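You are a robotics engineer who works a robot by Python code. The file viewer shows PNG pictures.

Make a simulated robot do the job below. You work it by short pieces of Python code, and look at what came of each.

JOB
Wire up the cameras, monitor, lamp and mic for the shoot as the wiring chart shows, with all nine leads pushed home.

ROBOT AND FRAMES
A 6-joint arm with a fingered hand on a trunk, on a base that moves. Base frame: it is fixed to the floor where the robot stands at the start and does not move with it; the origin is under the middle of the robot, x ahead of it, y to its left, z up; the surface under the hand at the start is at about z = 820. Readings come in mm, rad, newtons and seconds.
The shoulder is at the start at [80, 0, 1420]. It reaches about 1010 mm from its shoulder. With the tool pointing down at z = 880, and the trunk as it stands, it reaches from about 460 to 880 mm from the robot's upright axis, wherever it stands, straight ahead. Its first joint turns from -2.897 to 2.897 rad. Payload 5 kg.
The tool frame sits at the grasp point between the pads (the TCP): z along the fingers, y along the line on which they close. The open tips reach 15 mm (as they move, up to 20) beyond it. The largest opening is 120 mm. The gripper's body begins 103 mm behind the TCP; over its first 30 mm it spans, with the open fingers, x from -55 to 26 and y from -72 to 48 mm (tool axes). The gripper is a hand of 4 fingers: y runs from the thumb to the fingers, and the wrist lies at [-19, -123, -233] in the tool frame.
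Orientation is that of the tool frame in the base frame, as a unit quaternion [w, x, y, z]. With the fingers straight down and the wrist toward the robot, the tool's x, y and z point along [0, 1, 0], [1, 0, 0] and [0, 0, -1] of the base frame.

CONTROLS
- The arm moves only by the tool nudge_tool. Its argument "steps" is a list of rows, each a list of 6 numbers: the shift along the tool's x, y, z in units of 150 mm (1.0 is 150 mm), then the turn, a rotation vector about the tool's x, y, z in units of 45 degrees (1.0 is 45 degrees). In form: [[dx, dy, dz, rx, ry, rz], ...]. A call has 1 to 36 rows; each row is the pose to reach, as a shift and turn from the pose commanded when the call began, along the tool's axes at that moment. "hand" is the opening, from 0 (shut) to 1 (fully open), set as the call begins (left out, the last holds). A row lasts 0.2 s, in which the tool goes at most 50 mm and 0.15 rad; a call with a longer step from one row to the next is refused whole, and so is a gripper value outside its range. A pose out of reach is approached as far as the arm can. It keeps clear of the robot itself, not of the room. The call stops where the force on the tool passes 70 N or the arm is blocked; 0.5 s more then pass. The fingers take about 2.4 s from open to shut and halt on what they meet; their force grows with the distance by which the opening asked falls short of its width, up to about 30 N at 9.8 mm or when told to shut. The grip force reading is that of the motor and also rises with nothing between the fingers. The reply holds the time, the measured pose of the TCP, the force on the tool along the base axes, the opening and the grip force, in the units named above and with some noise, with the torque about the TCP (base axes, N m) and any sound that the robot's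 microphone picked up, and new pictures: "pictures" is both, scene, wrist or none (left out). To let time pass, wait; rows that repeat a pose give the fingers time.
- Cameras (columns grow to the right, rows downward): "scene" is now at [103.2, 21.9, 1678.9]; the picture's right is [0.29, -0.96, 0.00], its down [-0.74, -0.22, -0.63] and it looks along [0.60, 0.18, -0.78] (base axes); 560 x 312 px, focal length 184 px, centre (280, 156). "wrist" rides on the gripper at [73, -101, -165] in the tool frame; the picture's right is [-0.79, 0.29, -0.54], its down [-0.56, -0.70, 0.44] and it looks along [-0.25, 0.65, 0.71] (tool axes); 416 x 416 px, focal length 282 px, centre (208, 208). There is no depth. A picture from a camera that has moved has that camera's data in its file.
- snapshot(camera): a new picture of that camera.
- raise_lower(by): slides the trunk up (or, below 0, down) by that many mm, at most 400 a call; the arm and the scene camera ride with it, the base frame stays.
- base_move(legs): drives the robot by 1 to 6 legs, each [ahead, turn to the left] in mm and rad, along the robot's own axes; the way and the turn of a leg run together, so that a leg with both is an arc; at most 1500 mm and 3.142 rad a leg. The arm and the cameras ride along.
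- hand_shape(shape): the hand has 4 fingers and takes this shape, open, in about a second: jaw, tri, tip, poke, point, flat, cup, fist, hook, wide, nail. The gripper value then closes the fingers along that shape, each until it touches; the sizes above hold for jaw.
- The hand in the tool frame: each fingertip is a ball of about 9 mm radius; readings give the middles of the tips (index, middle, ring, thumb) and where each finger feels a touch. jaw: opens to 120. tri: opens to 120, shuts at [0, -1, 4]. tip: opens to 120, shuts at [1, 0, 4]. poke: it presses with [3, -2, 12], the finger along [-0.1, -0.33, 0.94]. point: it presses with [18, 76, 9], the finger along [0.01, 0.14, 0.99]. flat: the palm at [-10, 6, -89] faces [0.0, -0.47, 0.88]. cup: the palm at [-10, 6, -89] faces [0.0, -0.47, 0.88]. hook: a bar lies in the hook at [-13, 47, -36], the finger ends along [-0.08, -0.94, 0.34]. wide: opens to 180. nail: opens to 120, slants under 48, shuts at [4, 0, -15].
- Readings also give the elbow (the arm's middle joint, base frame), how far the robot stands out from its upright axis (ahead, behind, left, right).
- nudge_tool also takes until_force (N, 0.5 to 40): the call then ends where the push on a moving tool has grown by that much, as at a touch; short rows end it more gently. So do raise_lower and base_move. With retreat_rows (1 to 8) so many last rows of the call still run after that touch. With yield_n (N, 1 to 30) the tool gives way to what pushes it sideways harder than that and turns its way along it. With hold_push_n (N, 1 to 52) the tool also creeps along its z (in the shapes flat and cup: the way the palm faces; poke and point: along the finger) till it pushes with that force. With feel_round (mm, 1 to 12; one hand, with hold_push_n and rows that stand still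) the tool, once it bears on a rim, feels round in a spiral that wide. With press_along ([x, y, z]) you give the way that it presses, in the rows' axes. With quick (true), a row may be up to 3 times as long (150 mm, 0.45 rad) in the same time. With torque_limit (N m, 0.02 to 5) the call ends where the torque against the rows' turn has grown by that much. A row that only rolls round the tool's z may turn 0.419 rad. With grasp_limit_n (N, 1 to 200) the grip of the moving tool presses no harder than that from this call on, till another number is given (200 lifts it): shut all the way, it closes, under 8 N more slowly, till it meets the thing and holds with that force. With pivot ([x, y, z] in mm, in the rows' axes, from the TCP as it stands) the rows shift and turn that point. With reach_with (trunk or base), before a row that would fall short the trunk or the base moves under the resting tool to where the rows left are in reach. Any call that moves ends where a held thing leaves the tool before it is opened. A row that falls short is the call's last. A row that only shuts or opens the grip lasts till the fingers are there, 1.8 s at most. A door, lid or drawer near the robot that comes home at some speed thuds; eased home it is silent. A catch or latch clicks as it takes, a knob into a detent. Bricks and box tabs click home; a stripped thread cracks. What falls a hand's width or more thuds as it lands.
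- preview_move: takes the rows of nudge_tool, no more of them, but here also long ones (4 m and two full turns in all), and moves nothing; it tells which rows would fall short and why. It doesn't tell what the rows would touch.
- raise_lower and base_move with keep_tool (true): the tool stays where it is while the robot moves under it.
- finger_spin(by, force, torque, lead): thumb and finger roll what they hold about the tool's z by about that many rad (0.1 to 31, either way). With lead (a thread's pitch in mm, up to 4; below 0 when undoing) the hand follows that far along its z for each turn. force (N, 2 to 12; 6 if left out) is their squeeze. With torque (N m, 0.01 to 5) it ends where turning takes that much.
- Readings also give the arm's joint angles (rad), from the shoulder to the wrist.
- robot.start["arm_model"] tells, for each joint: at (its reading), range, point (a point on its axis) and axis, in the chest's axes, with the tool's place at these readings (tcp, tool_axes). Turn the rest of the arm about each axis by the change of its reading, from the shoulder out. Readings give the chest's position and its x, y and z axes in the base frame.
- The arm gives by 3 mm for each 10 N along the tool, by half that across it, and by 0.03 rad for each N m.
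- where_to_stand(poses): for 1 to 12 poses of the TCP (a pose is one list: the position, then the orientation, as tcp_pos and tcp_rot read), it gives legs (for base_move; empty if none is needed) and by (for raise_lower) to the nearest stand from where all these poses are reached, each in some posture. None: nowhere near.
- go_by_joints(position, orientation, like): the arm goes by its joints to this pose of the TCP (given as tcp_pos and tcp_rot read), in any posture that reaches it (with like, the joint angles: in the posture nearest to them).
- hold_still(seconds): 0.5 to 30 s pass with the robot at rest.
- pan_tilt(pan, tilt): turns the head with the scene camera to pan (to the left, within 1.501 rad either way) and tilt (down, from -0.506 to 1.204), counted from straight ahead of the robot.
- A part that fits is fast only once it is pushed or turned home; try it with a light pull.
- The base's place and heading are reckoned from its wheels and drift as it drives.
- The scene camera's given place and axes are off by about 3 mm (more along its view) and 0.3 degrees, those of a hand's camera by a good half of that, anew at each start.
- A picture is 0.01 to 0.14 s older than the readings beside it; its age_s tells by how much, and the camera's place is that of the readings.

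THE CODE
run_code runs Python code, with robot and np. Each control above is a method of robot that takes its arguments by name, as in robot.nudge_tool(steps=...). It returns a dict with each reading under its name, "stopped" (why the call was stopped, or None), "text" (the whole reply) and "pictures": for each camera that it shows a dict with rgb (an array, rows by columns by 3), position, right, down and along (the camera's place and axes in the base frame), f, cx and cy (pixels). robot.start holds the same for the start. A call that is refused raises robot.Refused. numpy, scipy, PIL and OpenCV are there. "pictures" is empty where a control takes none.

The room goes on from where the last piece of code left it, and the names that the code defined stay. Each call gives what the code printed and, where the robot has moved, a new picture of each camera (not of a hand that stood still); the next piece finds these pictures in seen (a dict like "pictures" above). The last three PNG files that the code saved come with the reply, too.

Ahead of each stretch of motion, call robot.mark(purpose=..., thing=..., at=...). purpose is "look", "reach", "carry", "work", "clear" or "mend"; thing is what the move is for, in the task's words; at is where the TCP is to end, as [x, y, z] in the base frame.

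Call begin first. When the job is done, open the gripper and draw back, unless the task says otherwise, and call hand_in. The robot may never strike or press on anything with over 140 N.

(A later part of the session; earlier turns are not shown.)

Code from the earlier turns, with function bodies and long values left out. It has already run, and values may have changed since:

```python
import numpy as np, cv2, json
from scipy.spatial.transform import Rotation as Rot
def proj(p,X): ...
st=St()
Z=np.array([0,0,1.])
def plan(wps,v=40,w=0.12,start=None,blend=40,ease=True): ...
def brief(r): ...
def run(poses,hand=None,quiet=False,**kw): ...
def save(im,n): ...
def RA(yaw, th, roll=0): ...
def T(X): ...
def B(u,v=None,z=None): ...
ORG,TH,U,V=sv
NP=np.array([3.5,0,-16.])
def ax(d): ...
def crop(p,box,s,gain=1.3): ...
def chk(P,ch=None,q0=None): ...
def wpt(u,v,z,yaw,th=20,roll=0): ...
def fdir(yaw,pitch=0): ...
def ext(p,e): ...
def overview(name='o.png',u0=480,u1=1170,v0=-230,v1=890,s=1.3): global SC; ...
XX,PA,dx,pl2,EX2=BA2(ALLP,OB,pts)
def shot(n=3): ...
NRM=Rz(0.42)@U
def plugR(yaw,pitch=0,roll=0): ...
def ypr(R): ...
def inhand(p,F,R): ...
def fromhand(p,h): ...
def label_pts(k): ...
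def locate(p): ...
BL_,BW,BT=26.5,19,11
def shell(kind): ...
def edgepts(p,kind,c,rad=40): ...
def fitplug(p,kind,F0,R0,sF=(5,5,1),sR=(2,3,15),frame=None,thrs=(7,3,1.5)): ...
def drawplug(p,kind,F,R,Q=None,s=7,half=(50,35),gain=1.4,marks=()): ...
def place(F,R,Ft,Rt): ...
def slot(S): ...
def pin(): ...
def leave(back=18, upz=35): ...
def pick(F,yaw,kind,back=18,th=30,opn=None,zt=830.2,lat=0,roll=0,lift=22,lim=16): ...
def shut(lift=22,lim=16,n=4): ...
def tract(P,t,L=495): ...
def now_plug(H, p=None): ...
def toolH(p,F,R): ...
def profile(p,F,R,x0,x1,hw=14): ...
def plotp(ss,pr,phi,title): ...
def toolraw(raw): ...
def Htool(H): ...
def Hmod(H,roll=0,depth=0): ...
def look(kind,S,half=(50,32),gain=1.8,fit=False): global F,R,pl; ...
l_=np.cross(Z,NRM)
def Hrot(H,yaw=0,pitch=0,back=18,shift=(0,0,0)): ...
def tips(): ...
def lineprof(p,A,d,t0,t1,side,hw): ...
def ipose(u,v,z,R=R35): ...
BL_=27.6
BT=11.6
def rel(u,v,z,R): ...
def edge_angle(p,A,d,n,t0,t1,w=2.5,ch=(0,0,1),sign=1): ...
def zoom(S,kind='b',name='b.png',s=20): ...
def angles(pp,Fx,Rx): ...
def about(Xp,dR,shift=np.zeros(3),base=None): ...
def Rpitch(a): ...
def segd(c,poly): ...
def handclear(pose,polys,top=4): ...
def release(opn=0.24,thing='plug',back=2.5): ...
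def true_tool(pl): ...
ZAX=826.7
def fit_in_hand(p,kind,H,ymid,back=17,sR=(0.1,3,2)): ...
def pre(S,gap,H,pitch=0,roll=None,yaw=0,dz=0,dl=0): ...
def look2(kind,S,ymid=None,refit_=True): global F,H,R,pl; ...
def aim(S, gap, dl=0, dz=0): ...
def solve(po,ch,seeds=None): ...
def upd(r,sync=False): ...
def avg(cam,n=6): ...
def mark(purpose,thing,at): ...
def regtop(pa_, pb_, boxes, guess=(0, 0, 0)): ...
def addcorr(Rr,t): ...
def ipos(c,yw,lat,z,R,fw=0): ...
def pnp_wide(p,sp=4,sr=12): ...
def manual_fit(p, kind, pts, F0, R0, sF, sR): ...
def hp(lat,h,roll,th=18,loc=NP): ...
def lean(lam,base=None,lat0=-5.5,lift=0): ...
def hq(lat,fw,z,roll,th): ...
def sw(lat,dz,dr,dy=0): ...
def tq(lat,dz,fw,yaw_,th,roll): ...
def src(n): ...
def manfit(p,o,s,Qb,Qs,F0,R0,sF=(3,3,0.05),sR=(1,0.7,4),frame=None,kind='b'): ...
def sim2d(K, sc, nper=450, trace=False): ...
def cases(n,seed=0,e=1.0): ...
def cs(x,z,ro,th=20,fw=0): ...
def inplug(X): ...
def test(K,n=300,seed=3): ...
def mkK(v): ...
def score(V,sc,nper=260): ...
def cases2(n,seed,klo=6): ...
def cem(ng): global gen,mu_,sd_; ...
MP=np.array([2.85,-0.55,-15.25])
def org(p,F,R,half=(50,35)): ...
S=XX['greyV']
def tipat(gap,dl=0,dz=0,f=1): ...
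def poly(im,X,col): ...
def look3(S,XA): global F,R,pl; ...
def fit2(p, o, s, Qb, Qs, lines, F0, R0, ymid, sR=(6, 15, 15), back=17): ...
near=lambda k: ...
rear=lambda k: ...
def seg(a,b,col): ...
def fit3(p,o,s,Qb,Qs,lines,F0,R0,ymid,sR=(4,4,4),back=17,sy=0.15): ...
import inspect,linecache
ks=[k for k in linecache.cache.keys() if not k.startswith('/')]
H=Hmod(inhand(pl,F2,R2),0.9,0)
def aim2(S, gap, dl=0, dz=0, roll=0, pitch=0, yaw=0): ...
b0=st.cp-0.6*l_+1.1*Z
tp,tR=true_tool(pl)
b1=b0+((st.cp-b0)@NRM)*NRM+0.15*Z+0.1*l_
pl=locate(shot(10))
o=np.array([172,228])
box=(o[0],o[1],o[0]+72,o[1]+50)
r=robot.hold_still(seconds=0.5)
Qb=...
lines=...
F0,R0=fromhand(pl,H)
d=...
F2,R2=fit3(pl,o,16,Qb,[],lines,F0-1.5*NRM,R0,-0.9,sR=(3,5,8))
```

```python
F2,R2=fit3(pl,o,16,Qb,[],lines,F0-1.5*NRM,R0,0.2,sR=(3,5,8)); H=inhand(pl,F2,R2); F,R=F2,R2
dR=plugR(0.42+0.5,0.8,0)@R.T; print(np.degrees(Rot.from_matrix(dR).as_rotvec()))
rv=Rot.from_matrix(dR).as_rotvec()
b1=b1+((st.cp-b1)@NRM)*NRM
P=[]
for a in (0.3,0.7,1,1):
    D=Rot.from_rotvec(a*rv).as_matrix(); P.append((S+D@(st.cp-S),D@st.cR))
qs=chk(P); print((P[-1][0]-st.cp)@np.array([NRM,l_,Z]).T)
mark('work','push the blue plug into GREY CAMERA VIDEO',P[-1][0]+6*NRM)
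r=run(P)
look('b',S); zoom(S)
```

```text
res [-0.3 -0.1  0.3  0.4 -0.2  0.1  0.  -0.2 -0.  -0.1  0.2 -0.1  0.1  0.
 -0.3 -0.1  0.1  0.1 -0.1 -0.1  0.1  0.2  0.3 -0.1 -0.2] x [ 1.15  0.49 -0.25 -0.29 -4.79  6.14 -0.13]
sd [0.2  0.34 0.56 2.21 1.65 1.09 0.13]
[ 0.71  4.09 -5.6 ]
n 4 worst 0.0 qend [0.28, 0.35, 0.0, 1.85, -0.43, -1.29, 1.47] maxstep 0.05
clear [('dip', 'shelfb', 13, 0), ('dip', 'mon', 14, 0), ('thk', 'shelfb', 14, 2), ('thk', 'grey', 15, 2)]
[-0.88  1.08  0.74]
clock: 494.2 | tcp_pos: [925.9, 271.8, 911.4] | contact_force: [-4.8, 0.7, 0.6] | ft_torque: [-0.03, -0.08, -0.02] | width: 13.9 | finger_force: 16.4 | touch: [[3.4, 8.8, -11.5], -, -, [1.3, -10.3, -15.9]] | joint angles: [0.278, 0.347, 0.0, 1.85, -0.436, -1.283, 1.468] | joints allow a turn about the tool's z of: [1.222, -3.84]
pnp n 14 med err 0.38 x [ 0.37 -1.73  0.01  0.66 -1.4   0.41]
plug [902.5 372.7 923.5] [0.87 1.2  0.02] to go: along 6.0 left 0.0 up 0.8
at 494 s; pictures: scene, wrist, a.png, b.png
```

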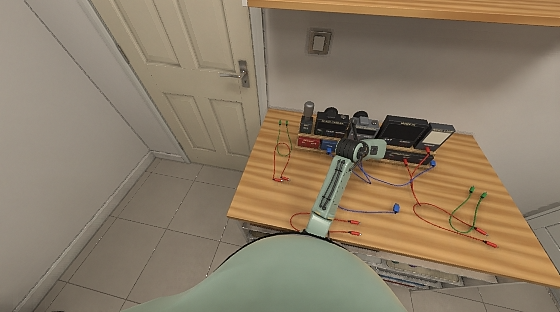

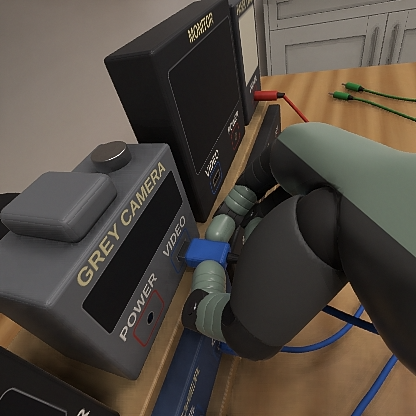

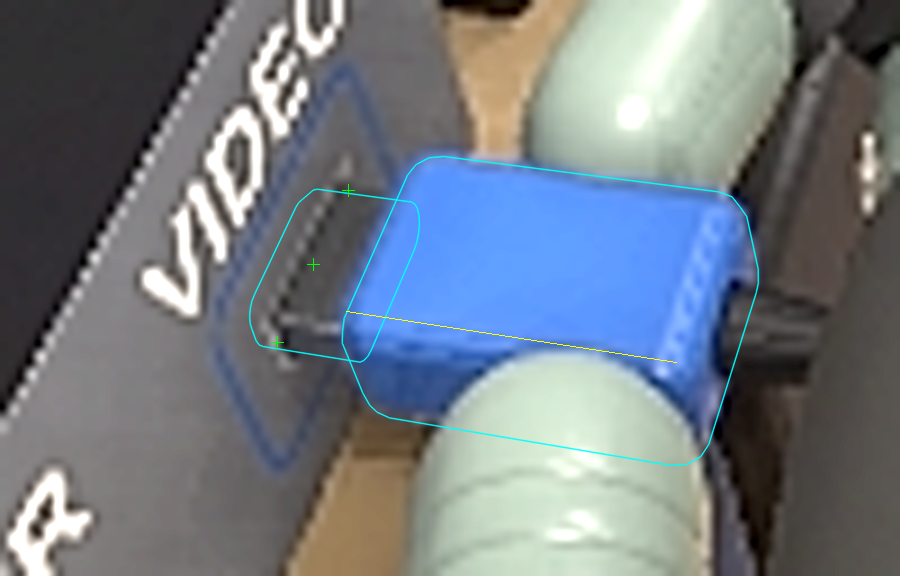

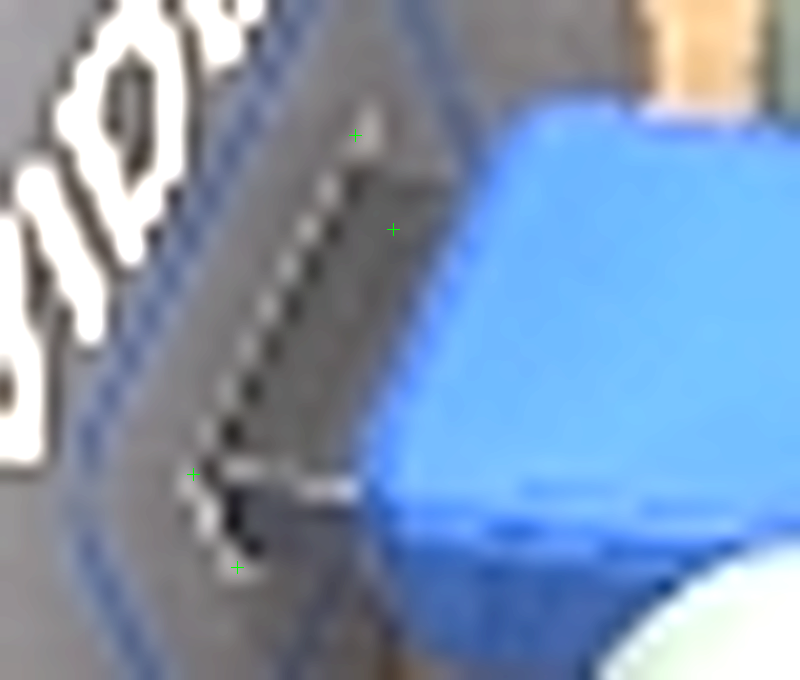

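```python
b0=st.cp+0.8*Z
r=run([(b0,st.cR)]*8,hand=0,hold_push_n=19,grasp_limit_n=200,press_along=ax(NRM)); print(r['text'][-300:] if 'sound' in r['text'] or 'snap' in r['text'] else '')
look('b',S); zoom(S)
```

```text
clock: 496.1 | tcp_pos: [932.1, 273.5, 912.9] | contact_force: [-16.1, 1.3, -1.3] | mean force: [-12.53, 1.1, -0.78] | ft_torque: [-0.01, -0.18, 0.0] | width: 13.9 | finger_force: 29.8 | touch: [[2.0, 8.7, -9.7], -, -, [-0.5, -9.4, -13.3]] | joint angles: [0.272, 0.365, 0.0, 1.824, -0.443, -1.281, 1.477] | joints allow a turn about the tool's z of: [1.396, -4.014] | heard: snap
runk travel left (down, up): [-535.0, 305.0]
robot x, y, heading: [237.9, 601.9, -0.11]
stands out: [735.0, 296.0, 338.0, 338.0]
chest position: [233.0, 599.8, 1254.7]
chest axes: [[0.9941, -0.1087, 0.0018], [0.1087, 0.9941, 0.0001], [-0.0018, 0.0001, 1.0]]
head pan, tilt: [0.201, 0.901]
heard: snap
pnp n 12 med err 0.31 x [-0.32 -0.26  0.14  0.23 -0.24 -1.64]
plug [908.5 372.2 924.1] [0.58 1.07 0.14] to go: along -0.0 left 0.6 up 0.1
at 496 s; pictures: scene, wrist, a.png, b.png
```

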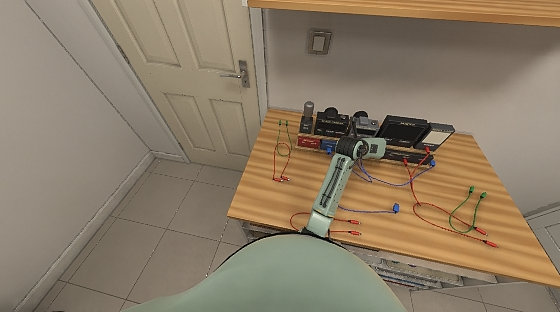

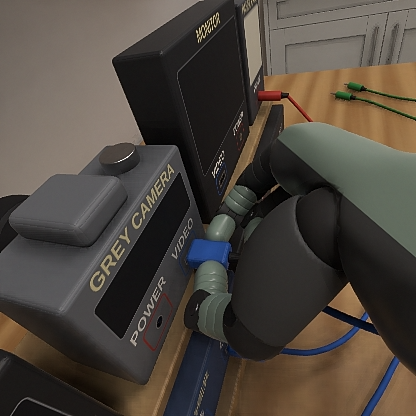

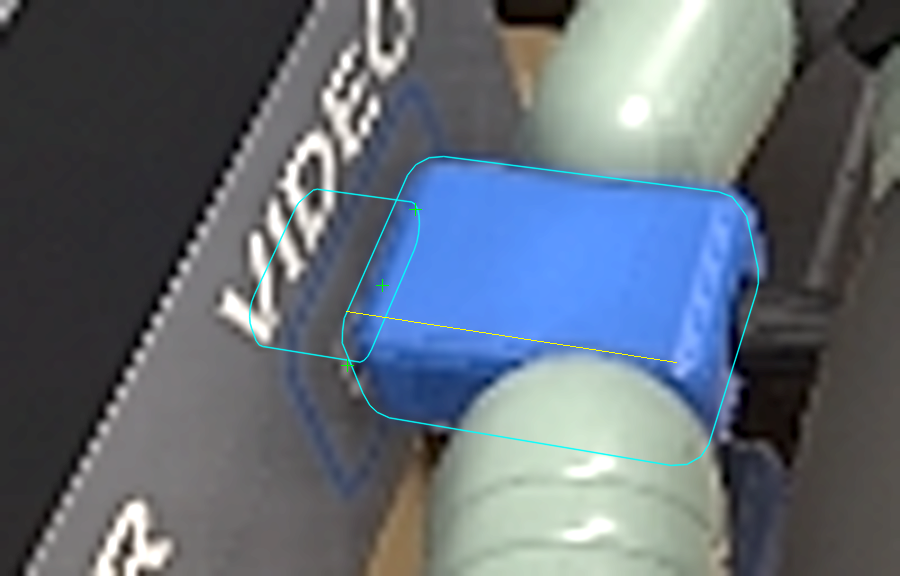

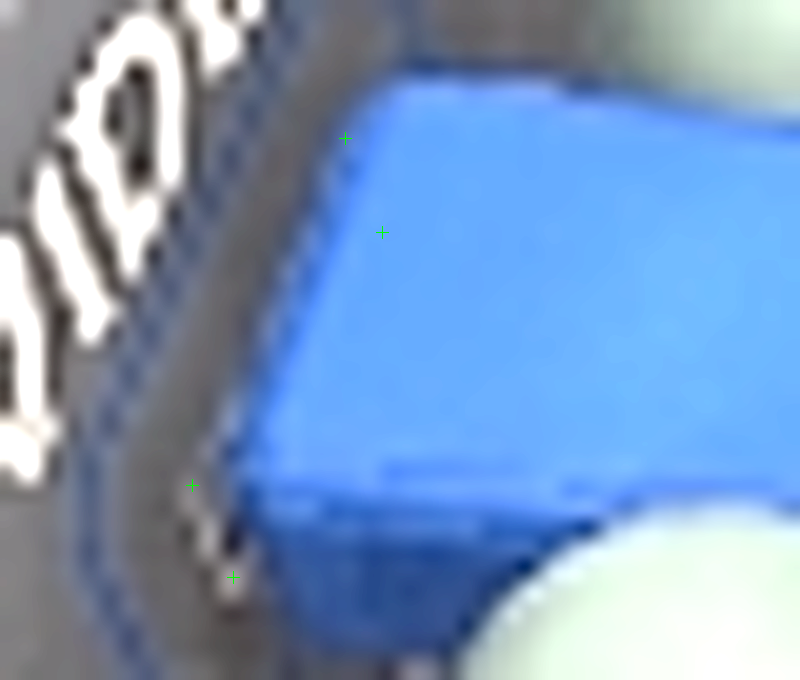

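```python
release(0.19,'blue plug in GREY CAMERA VIDEO')
e=wpt(648,252,868,-15,33)
P=plan([leave(20,38),wpt(790,325,965,-10,40),wpt(690,270,915,-15,33),e],v=38); qs=chk(P); print(qs.min(0),qs.max(0))
```

```text
n 10 worst 0.0 qend [0.63, 0.09, 0.0, 2.17, -0.42, -1.51, 1.26] maxstep 0.11
clear [('thk', 'grey', 21, 0), ('dip', 'mon', 22, 0), ('dip', 'grey', 24, 0), ('elbow', 'table', 28, 0)]
[ 0.28  0.09  0.    1.89 -0.52 -1.65  1.26] [ 0.63  0.36  0.    2.17 -0.42 -1.34  1.45]
at 498 s; pictures: scene, wrist
```

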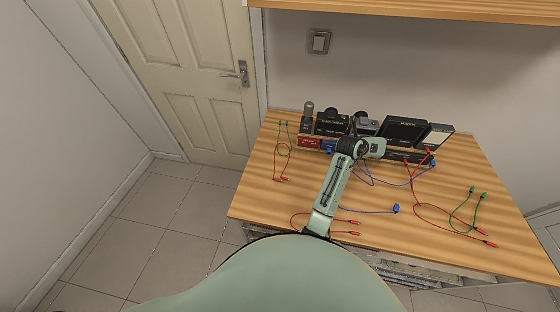

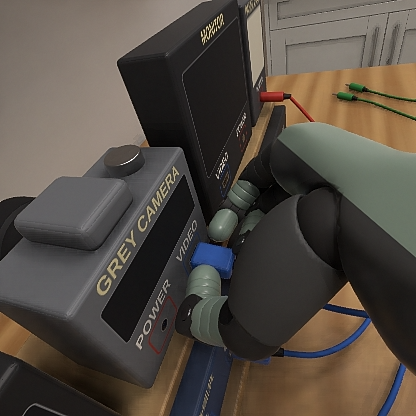

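```python
mark('reach','blue lead plug for BLACK CAMERA VIDEO',e[0])
r=run(P[:2],quiet=True); r=run(P[2:],hand=0.25)
pw=shot(6)
try:
    pl=locate(pw); tp,tR=true_tool(pl); print(st.cp-tp)
except Exception as ex: print(ex)
save(crop(pw,(0,0,416,416),2.4,1.4),'a.png'); overview('c.png',540,950,150,700,2)
```

```text
clock: 502.1 | tcp_pos: [679.5, 175.8, 853.5] | contact_force: [-0.3, 0.5, 0.4] | ft_torque: [0.0, 0.01, 0.0] | width: 29.6 | finger_force: 0.1 | joint angles: [0.625, 0.11, 0.0, 2.145, -0.421, -1.517, 1.257] | joints allow a turn about the tool's z of: [0.698, -2.967]
no matches
[-7.04  0.37 -1.22]
at 502 s; pictures: scene, wrist, a.png, c.png
```

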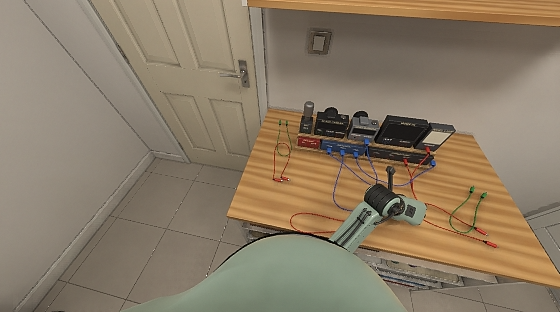

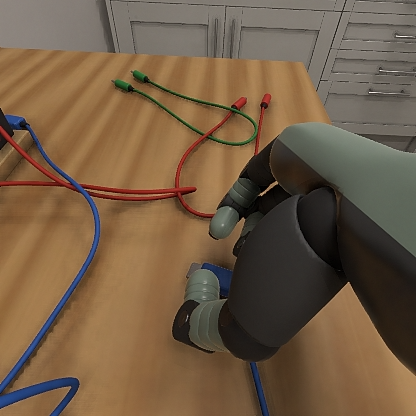

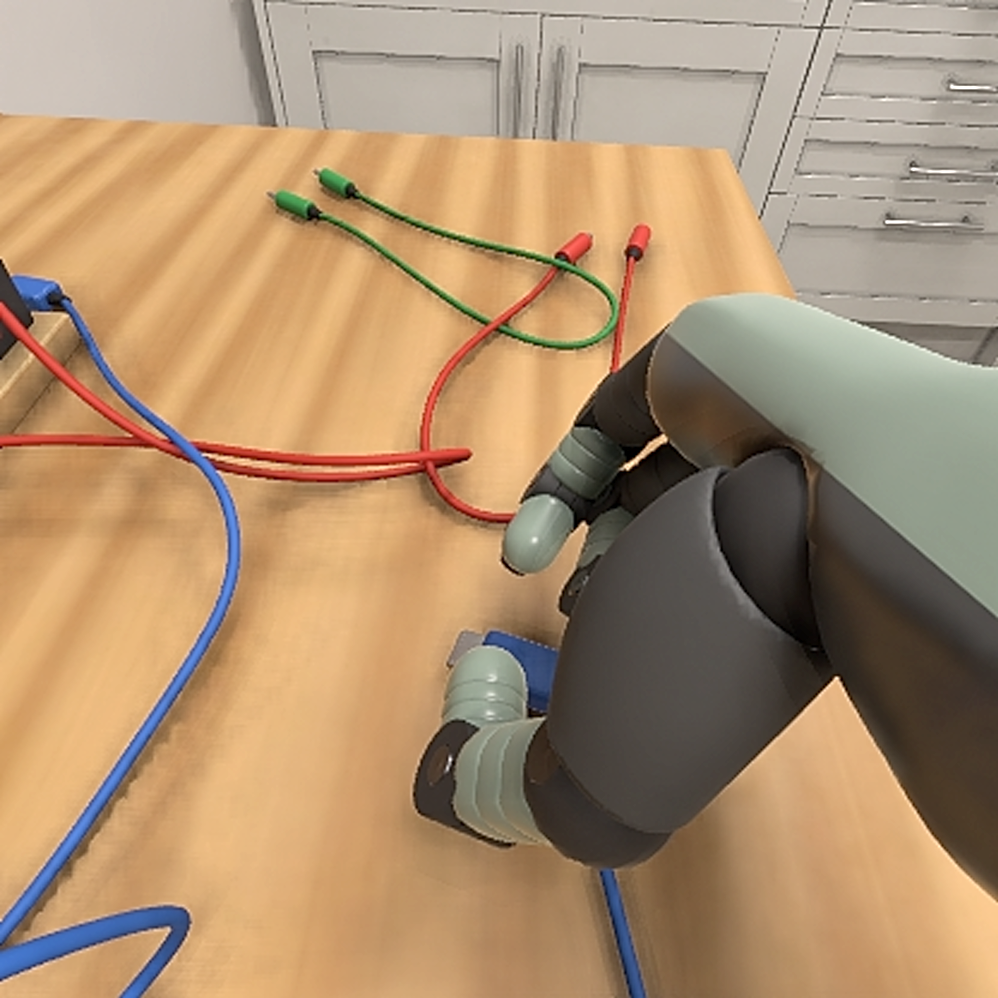

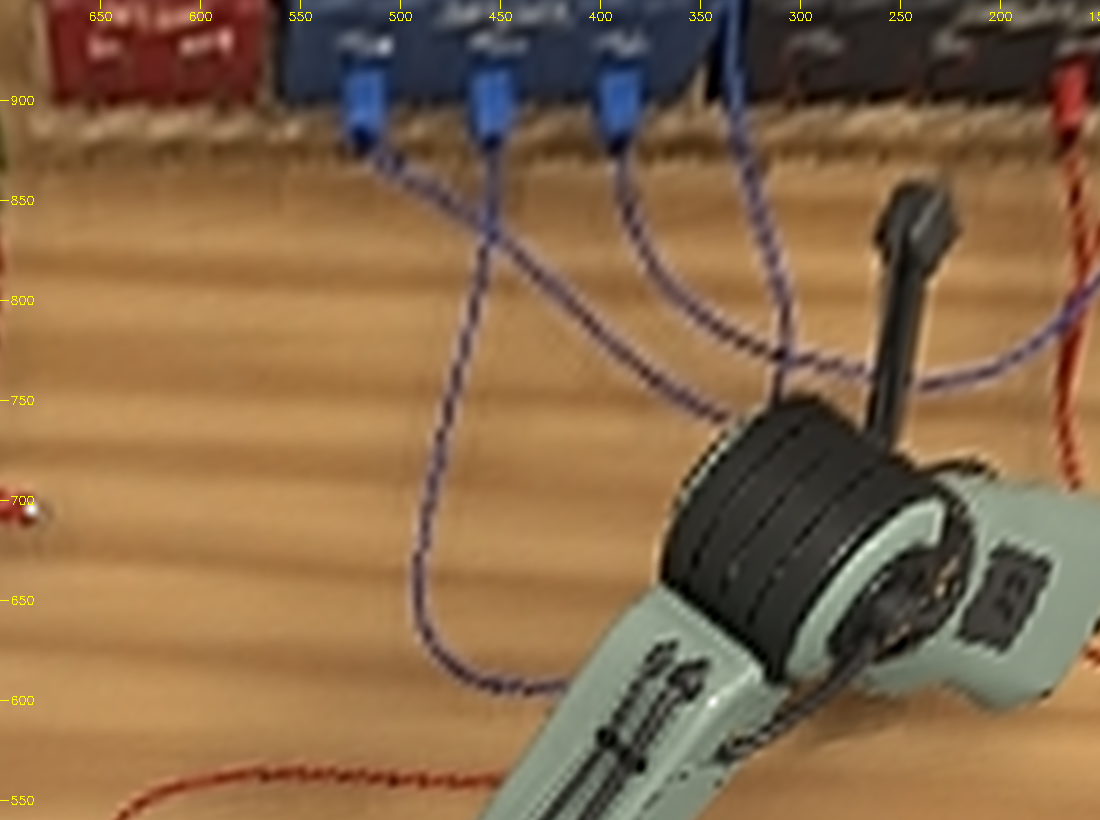

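```python
pw=shot(8); tp,tR=true_tool(pw); st.cp=tp.copy(); st.cR=tR.copy(); OFF=np.zeros(3); print(T(tp),T(st.p),T(tp+tR@NP))
o=np.array([178,252]); save(crop(pw,(178,252,244,304),16,1.8),'a.png')
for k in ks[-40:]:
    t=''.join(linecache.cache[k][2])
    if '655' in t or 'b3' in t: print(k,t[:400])
```

```text
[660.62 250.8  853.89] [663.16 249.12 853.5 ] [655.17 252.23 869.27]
at 502 s; pictures: a.png
```

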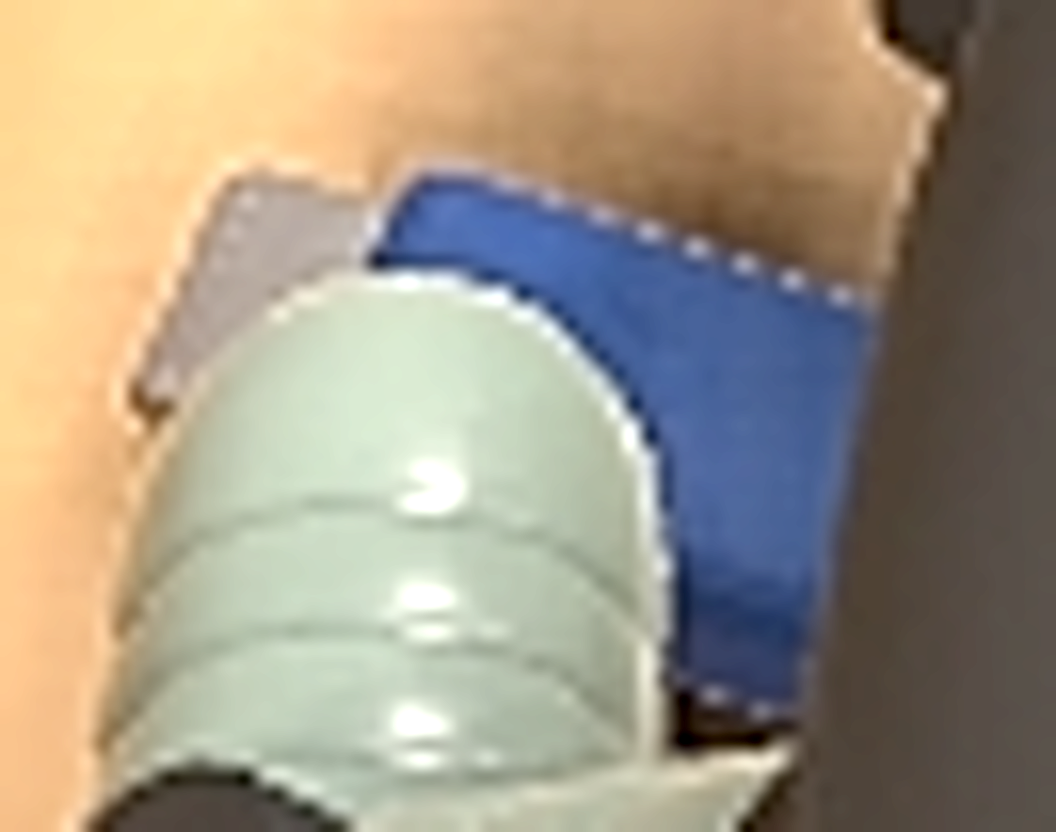

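```python
Qb=[(372,255),(400,205),(450,175),(550,205),(650,237),(750,272),(850,305),(700,685),(780,715)]
Qs=[(265,176),(350,200),(225,190),(180,290),(135,390),(135,420)]
F,R=manfit(pw,o,16,Qb,Qs,B(670,245,ZAX),plugR(-15),sF=(8,8,0.05),sR=(0.3,0.5,12)); print(T(F),ypr(R))
save(drawplug(pw,'b',F,R,None,s=12,half=(40,30),gain=1.8),'a.png')
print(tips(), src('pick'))
```

```text
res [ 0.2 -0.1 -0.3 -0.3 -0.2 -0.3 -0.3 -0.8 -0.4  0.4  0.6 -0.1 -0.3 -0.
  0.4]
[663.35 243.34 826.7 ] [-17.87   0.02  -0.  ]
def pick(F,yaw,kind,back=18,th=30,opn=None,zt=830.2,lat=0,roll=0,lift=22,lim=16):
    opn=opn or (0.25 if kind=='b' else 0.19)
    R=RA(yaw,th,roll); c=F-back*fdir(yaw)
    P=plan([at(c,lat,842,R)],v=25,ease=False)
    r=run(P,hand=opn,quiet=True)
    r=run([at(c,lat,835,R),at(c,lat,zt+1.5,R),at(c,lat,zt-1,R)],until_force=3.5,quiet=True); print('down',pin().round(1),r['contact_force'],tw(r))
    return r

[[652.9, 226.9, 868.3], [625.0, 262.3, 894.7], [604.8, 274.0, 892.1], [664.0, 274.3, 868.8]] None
at 502 s; pictures: a.png
```

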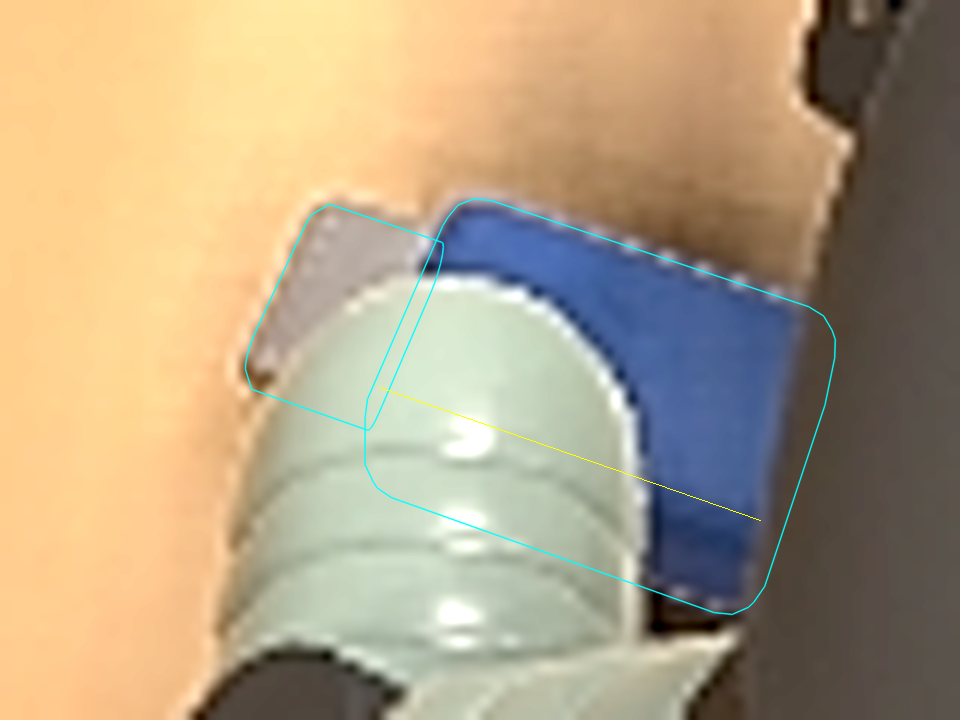

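```python
Ftab,Rtab=F.copy(),R.copy()
yw=-22.5; Rh=RA(yw,33); c0=F-16.5*R[:,0]
def atM(c,z,R_,dl=0):
    # finger midpoint over c, nail point at height z
    g=c+dl*np.cross(Z,fdir(ypr_h(R_))); p=g-R_@MP; p=p+(z-(p+R_@NP)[2])*Z; return (p+OFF,R_)
def ypr_h(R_): f=R_[:,0]; return np.degrees(np.arctan2(f@V,f@U))
e=atM(c0,833.3,Rh); print(T(e[0]+Rh@NP))
P=plan([atM(c0,846,Rh),e],v=14,blend=5); qs=chk(P)
mark('reach','blue lead plug for BLACK CAMERA VIDEO',e[0])
r=run(P,quiet=True); brief(r)
pw=shot(8); tp,tR=true_tool(pw); print('NP',T(tp+tR@NP),'cmd-true',st.cp-tp)
save(drawplug(pw,'b',Ftab,Rtab,None,s=12,half=(44,34),gain=1.8),'a.png')
```

```text
[647.56 247.84 833.3 ]
n 4 worst 0.0 qend [0.59, 0.07, 0.0, 2.07, -0.53, -1.48, 1.44] maxstep 0.09
clear [('ring', 'table', 2, 3), ('ringp', 'table', 5, 3), ('thk', 'table', 9, 3), ('dip', 'table', 12, 3)]
clock: 503.3 | tcp_pos: [669.1, 171.9, 816.3] | contact_force: [0.4, 1.4, 0.6] | ft_torque: [0.02, 0.02, 0.0] | width: 29.6 | finger_force: 0.0 | touch: [-, -, [-44.1, 29.0, -32.4], -] | joint angles: [0.586, 0.072, 0.0, 2.061, -0.539, -1.468, 1.449] | joints allow a turn about the tool's z of: [0.698, -3.316]
NP [647.09 246.82 830.7 ] cmd-true [0.59 1.03 2.6 ]
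at 503 s; pictures: scene, wrist, a.png
```

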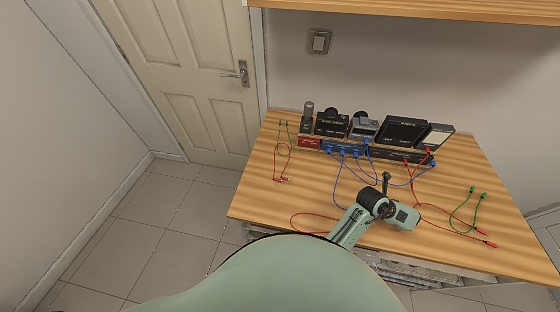

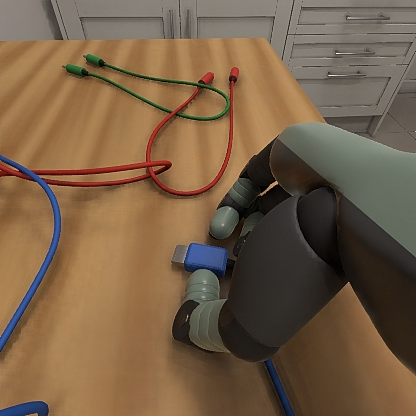

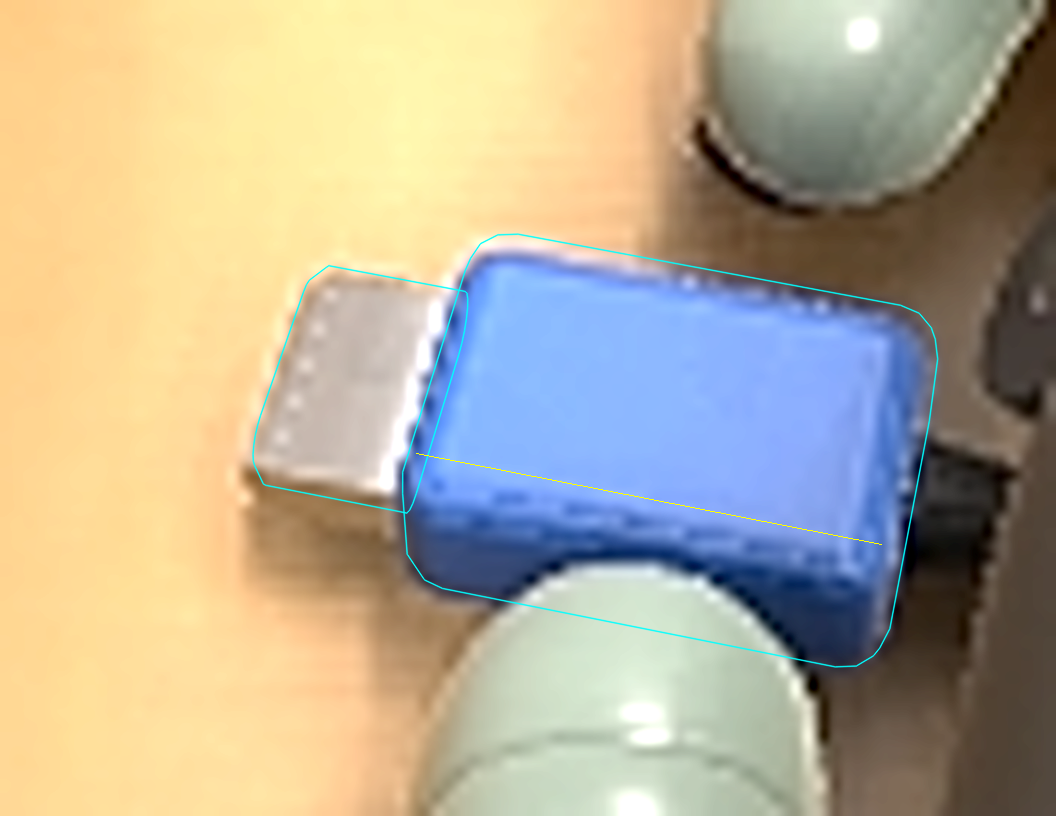

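```python
o=org(pw,Ftab,Rtab,(44,34))
Qb=[(405,470),(430,380),(455,295),(500,250),(600,264),(760,295),(880,313),(922,345),(918,420),(895,560),(880,640),(840,668),(480,603),(430,590),(402,540)]
Qs=[(330,274),(420,288),(305,295),(280,370),(252,460),(262,492),(330,510)]
Ftab,Rtab=manfit(pw,o,12,Qb,Qs,Ftab,Rtab,sF=(8,8,0.05),sR=(0.3,0.5,12)); print(T(Ftab),ypr(Rtab))
c0=Ftab-16.5*Rtab[:,0]
g=atM(c0,833.1,tR); d=g[0]-tp; print(d, d@np.array([Rtab[:,0],Rtab[:,1],Z]).T)
r=run([(st.cp+d*[1,1,0.9],st.cR)]*2,quiet=True)
pw=shot(8); tp,tR=true_tool(pw); print('NP',T(tp+tR@NP),'mid rel plug',Rtab.T@(tp+tR@MP-Ftab), r['touch'])
save(drawplug(pw,'b',Ftab,Rtab,None,s=12,half=(44,34),gain=1.8),'a.png')
```

```text
res [-0.3 -0.1  0.  -0.6 -0.5 -0.5 -0.2 -0.7 -0.7 -0.4 -0.3 -0.7 -0.2 -0.3
 -0.1  0.1  0.3 -0.4 -0.5 -0.3 -0.2  0.2]
[663.63 243.91 826.69] [-17.83   0.2    0.01]
[0.9 1.5 2.4] [0.24 1.73 2.4 ]
Traceback (most recent call last):
  File "code276", line 9, in <module>
    pw=shot(8); tp,tR=true_tool(pw); print('NP',T(tp+tR@NP),'mid rel plug',Rtab.T@(tp+tR@MP-Ftab), r['touch'])
                                                                                                   ~^^^^^^^^^
KeyError: 'touch'
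at 504 s; pictures: scene, wrist
```

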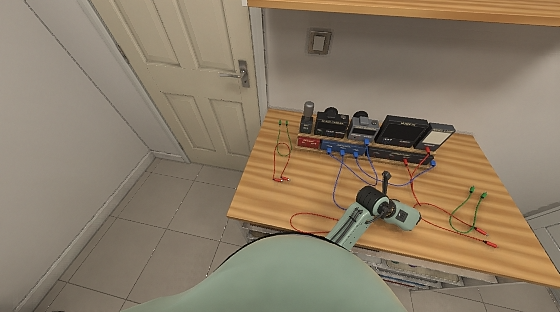

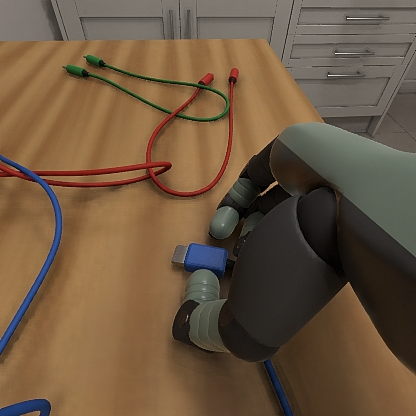

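```python
print('NP',T(tp+tR@NP),'mid rel plug',Rtab.T@(tp+tR@MP-Ftab))
save(drawplug(pw,'b',Ftab,Rtab,None,s=12,half=(44,34),gain=1.8),'a.png')
```

```text
NP [647.46 250.   834.02] mid rel plug [-17.33   1.41   6.41]
at 504 s; pictures: a.png
```

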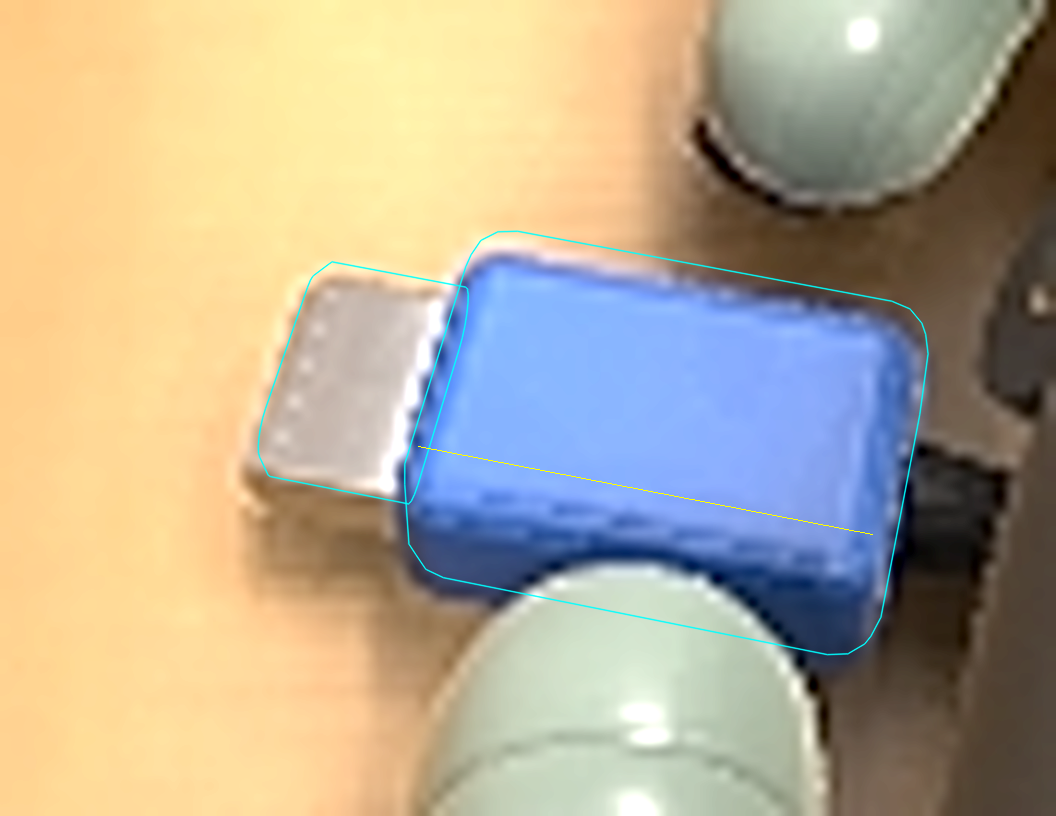

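```python
r=run([(st.cp-0.4*Z-0.3*Rtab[:,1],st.cR)]*3,hand=0,grasp_limit_n=16); print(r.get('touch'),r['fingertips'])
pw=shot(8); tp,tR=true_tool(pw); print('NP',T(tp+tR@NP),pin())
save(drawplug(pw,'b',Ftab,Rtab,None,s=12,half=(44,34),gain=1.8),'a.png')
```

```text
clock: 505.7 | tcp_pos: [669.5, 172.8, 819.7] | contact_force: [0.2, -0.3, -0.4] | mean force: [0.11, 0.12, -0.14] | ft_torque: [0.01, 0.01, -0.02] | width: 11.6 | finger_force: 14.7 | touch: [[1.5, 8.6, -9.4], -, -, [1.3, -11.3, -10.3]] | joint angles: [0.583, 0.075, 0.0, 2.066, -0.541, -1.478, 1.445] | joints allow a turn about the tool's z of: [0.698, -3.316]
[[1.5, 8.6, -9.4], None, None, [1.3, -11.3, -10.3]] [[4.9, 14.6, -13.8], [-12.2, -4.1, -66.8], [-33.9, -6.4, -75.6], [2.7, -18.4, -17.2]]
NP [647.47 249.88 834.12] [648.17 247.34 835.  ]
at 506 s; pictures: scene, wrist, a.png
```

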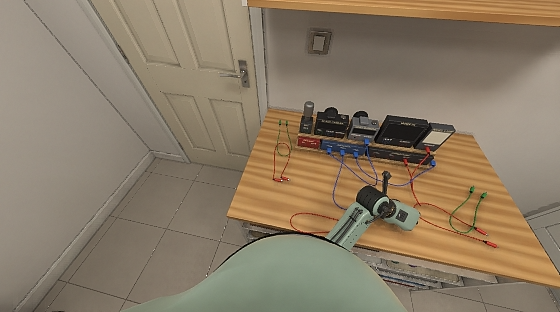

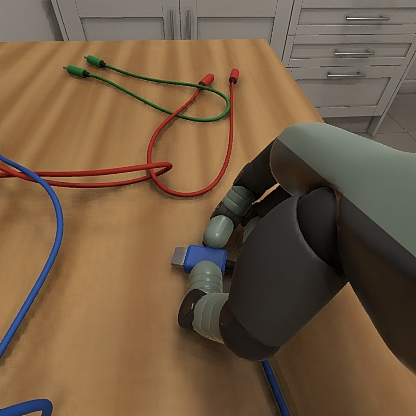

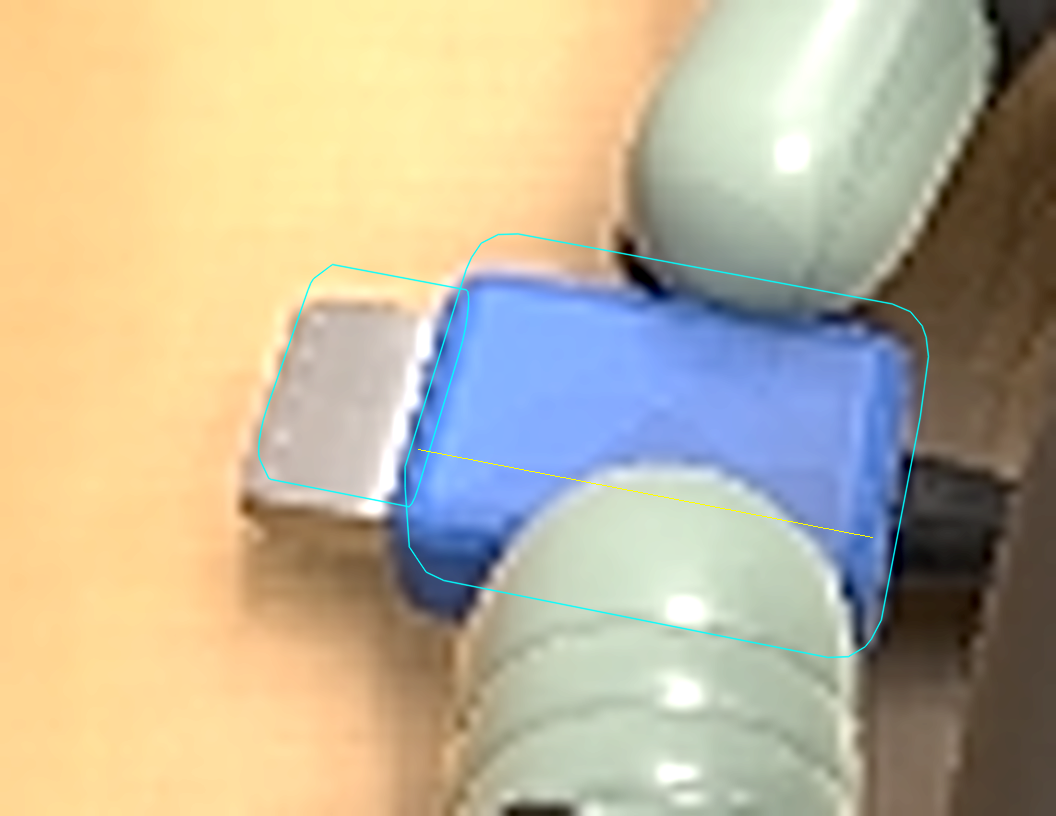

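```python
mark('mend','blue lead plug for BLACK CAMERA VIDEO',st.cp-1.1*Z)
r=run([(st.cp,st.cR),(st.cp-1.1*Z,st.cR)],hand=0.17); print(r.get('touch'))
pw=shot(4); tp,tR=true_tool(pw); print('NP',T(tp+tR@NP),pin())
```

```text
clock: 507.2 | tcp_pos: [670.7, 172.6, 818.0] | contact_force: [0.0, -0.1, 0.1] | ft_torque: [0.01, -0.03, -0.01] | width: 22.3 | finger_force: 0.1 | joint angles: [0.583, 0.075, 0.0, 2.065, -0.541, -1.475, 1.447] | joints allow a turn about the tool's z of: [0.698, -3.316]
None
NP [647.75 246.69 833.75] [649.38 247.27 833.3 ]
at 507 s; pictures: scene, wrist
```

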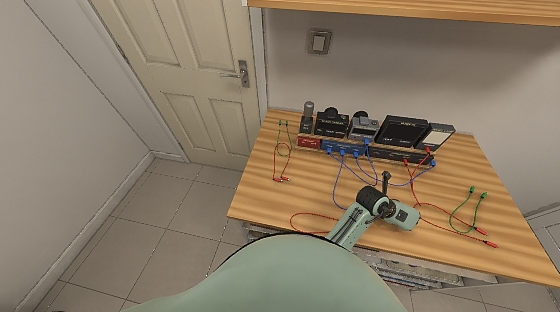

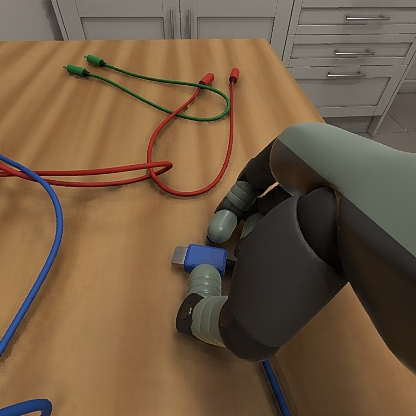

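```python
r=run([(st.cp-0.2*Z,st.cR)]*3,hand=0,grasp_limit_n=16); print(r.get('touch'),r['fingertips'])
pw=shot(8); tp,tR=true_tool(pw); print('NP',T(tp+tR@NP),pin())
o=np.array([165,228]); save(crop(pw,(165,228,241,284),16,1.6),'a.png')
```

```text
clock: 508.9 | tcp_pos: [670.5, 172.6, 817.7] | contact_force: [0.5, -0.7, 2.6] | mean force: [0.29, 0.2, 1.15] | ft_torque: [-0.03, 0.02, 0.05] | width: 14.0 | finger_force: 15.5 | touch: [[0.7, 9.0, -10.5], -, -, [1.4, -9.9, -10.9]] | joint angles: [0.583, 0.073, 0.0, 2.065, -0.541, -1.473, 1.447] | joints allow a turn about the tool's z of: [0.698, -3.316]
[[0.7, 9.0, -10.5], None, None, [1.4, -9.9, -10.9]] [[5.2, 14.5, -14.5], [-11.1, -3.9, -67.3], [-33.0, -6.5, -75.7], [2.2, -16.9, -16.8]]
NP [647.58 246.73 833.47] [649.18 247.22 833.  ]
at 509 s; pictures: scene, wrist, a.png
```

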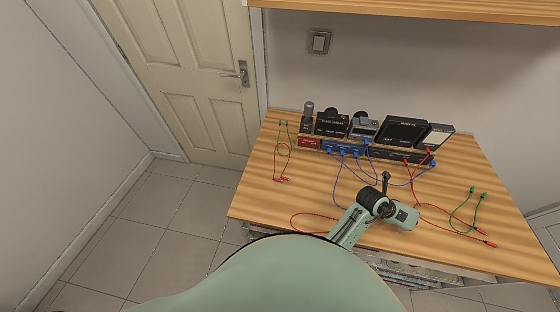

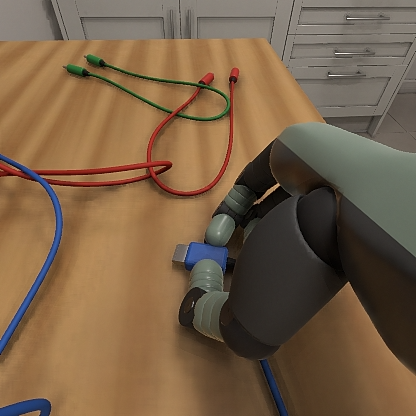

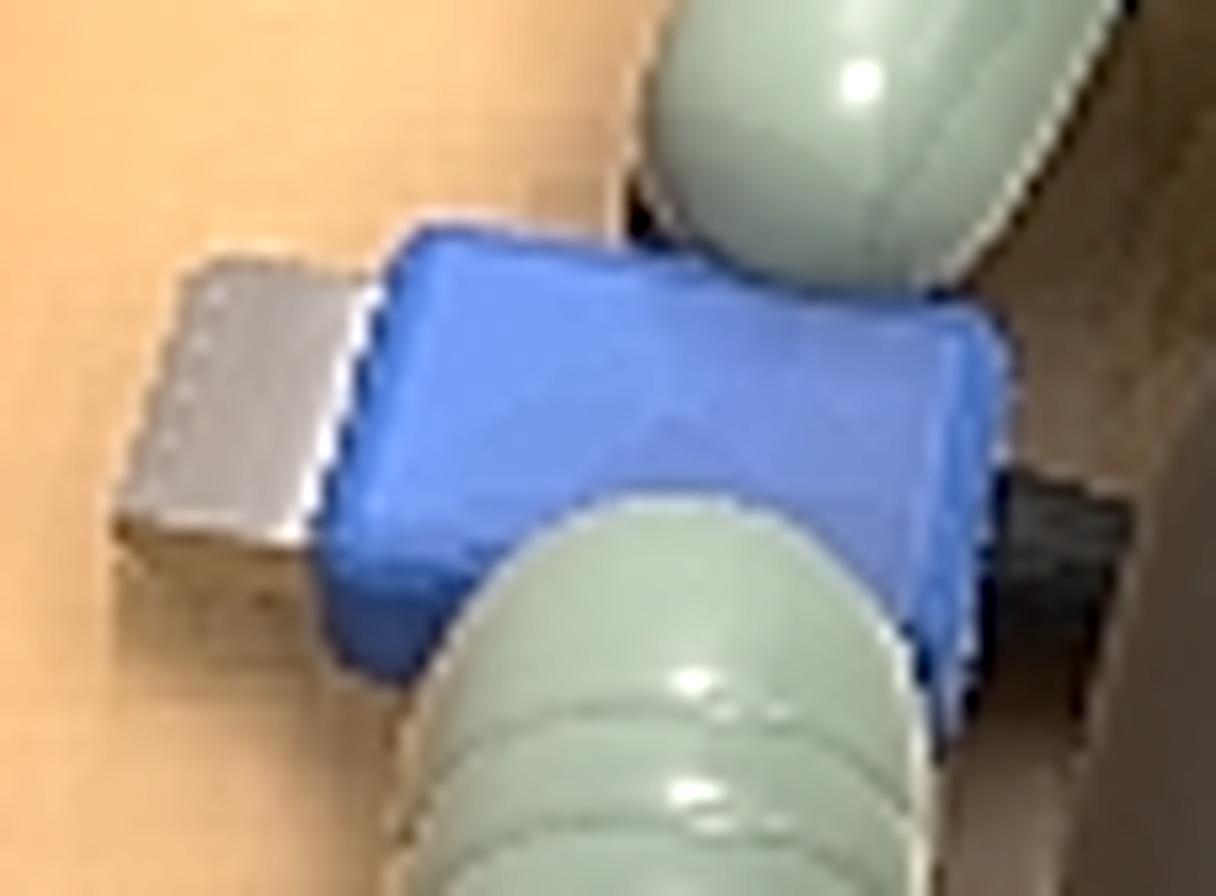

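```python
Qb=[(315,530),(340,440),(365,340),(392,258),(440,228),(520,235),(610,252),(950,305),(995,322),(1015,370),(1005,450),(978,640),(960,720),(385,688),(335,660),(318,600)]
Qs=[(230,256),(350,278),(185,280),(155,380),(115,510),(122,545),(200,568),(290,590)]
pw2=dict(pw); pw2['position']=pw['position']-0.5*Z
F,R=manfit(pw2,o,16,Qb,Qs,Ftab,Rtab,sF=(8,8,0.05),sR=(0.3,0.7,12)); print(T(F),ypr(R))
H=inhand(pw2,F,R); t=Htool(H); print(t[0]-17*t[1][:,0],t[1].T)
save(drawplug(pw2,'b',F,R,None,s=12,half=(44,34),gain=1.8),'a.png')
S=XX['blackV']; print(T(S))
```

```text
res [ 0.   0.1  0.4  0.2 -0.4 -0.3 -0.4  0.   0.1  0.1  0.   0.4  0.1 -0.2
 -0.2 -0.1  0.7  0.7  0.2 -0.2  0.1  0.2  0.1  0.4]
[663.91 241.91 826.69] [-17.     0.17  -0.02]
[  0.06  -0.14 -10.7 ] [[ 0.84 -0.1   0.54]
 [-0.08 -1.   -0.05]
 [ 0.54  0.   -0.84]]
[907.29 535.66 924.25]
at 509 s; pictures: a.png
```

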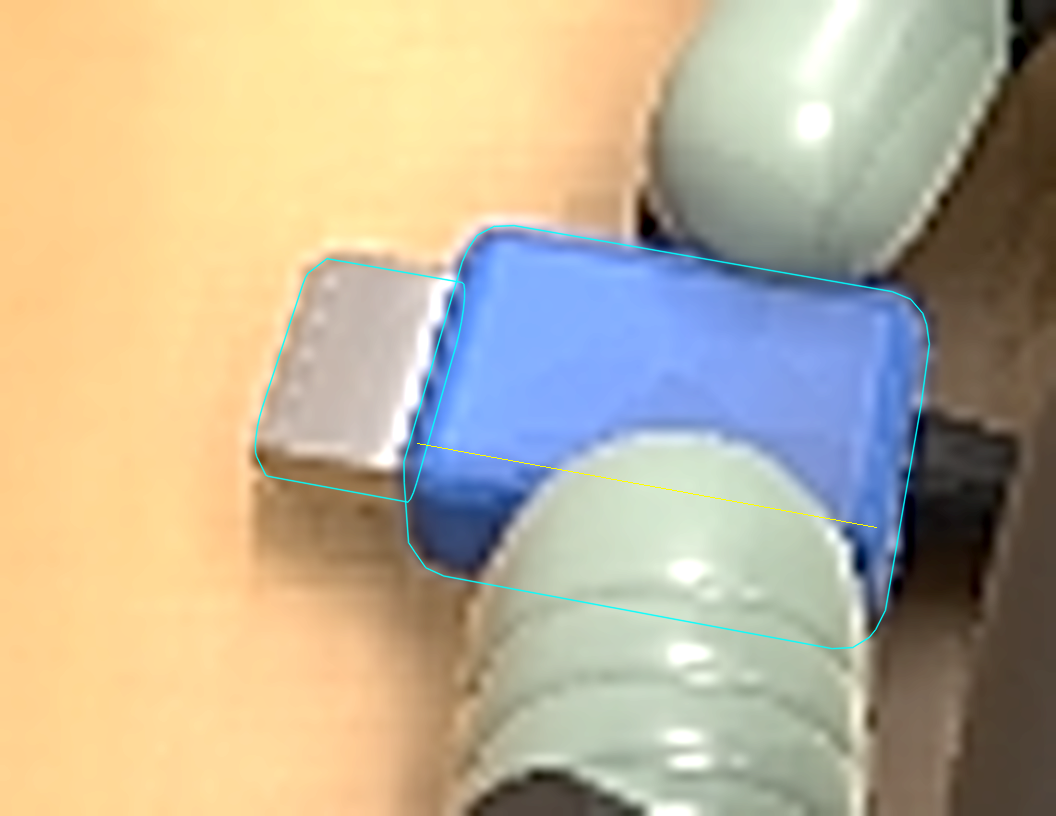

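```python
H=Hmod(H,0,-0.6); OFF=np.array([0.3,0.3,1.0])
e=pre(S,22,H); Rm=Rot.from_matrix(np.array([st.cR,e[1]])).mean().as_matrix()
W=[(st.cp+35*Z,st.cR),(B(715,400,925),Rm),(e[0]-45*NRM+8*Z-5*l_,e[1]),e]
P=plan(W,v=36,blend=35); qs=chk(P); print(qs.min(0),qs.max(0)); print([T(p_[0]).round().tolist() for p_ in P])
```

```text
n 13 worst 0.0 qend [-0.1, 0.44, 0.0, 1.85, -0.76, -1.78, 1.59] maxstep 0.11
clear [('ring', 'table', 20, 0), ('elbow', 'table', 23, 10), ('ringp', 'table', 23, 0), ('thk', 'black', 26, 12)]
[-0.1   0.09  0.    1.85 -0.77 -1.87  1.39] [ 0.58  0.44  0.    2.28 -0.54 -1.53  1.59]
[[654.0, 247.0, 836.0], [662.0, 269.0, 862.0], [674.0, 299.0, 878.0], [687.0, 329.0, 892.0], [699.0, 360.0, 906.0], [713.0, 390.0, 919.0], [732.0, 419.0, 924.0], [756.0, 446.0, 925.0], [780.0, 473.0, 924.0], [803.0, 500.0, 924.0], [831.0, 522.0, 922.0], [864.0, 533.0, 918.0], [874.0, 535.0, 916.0]]
at 509 s; pictures: none, as the robot has not moved
```

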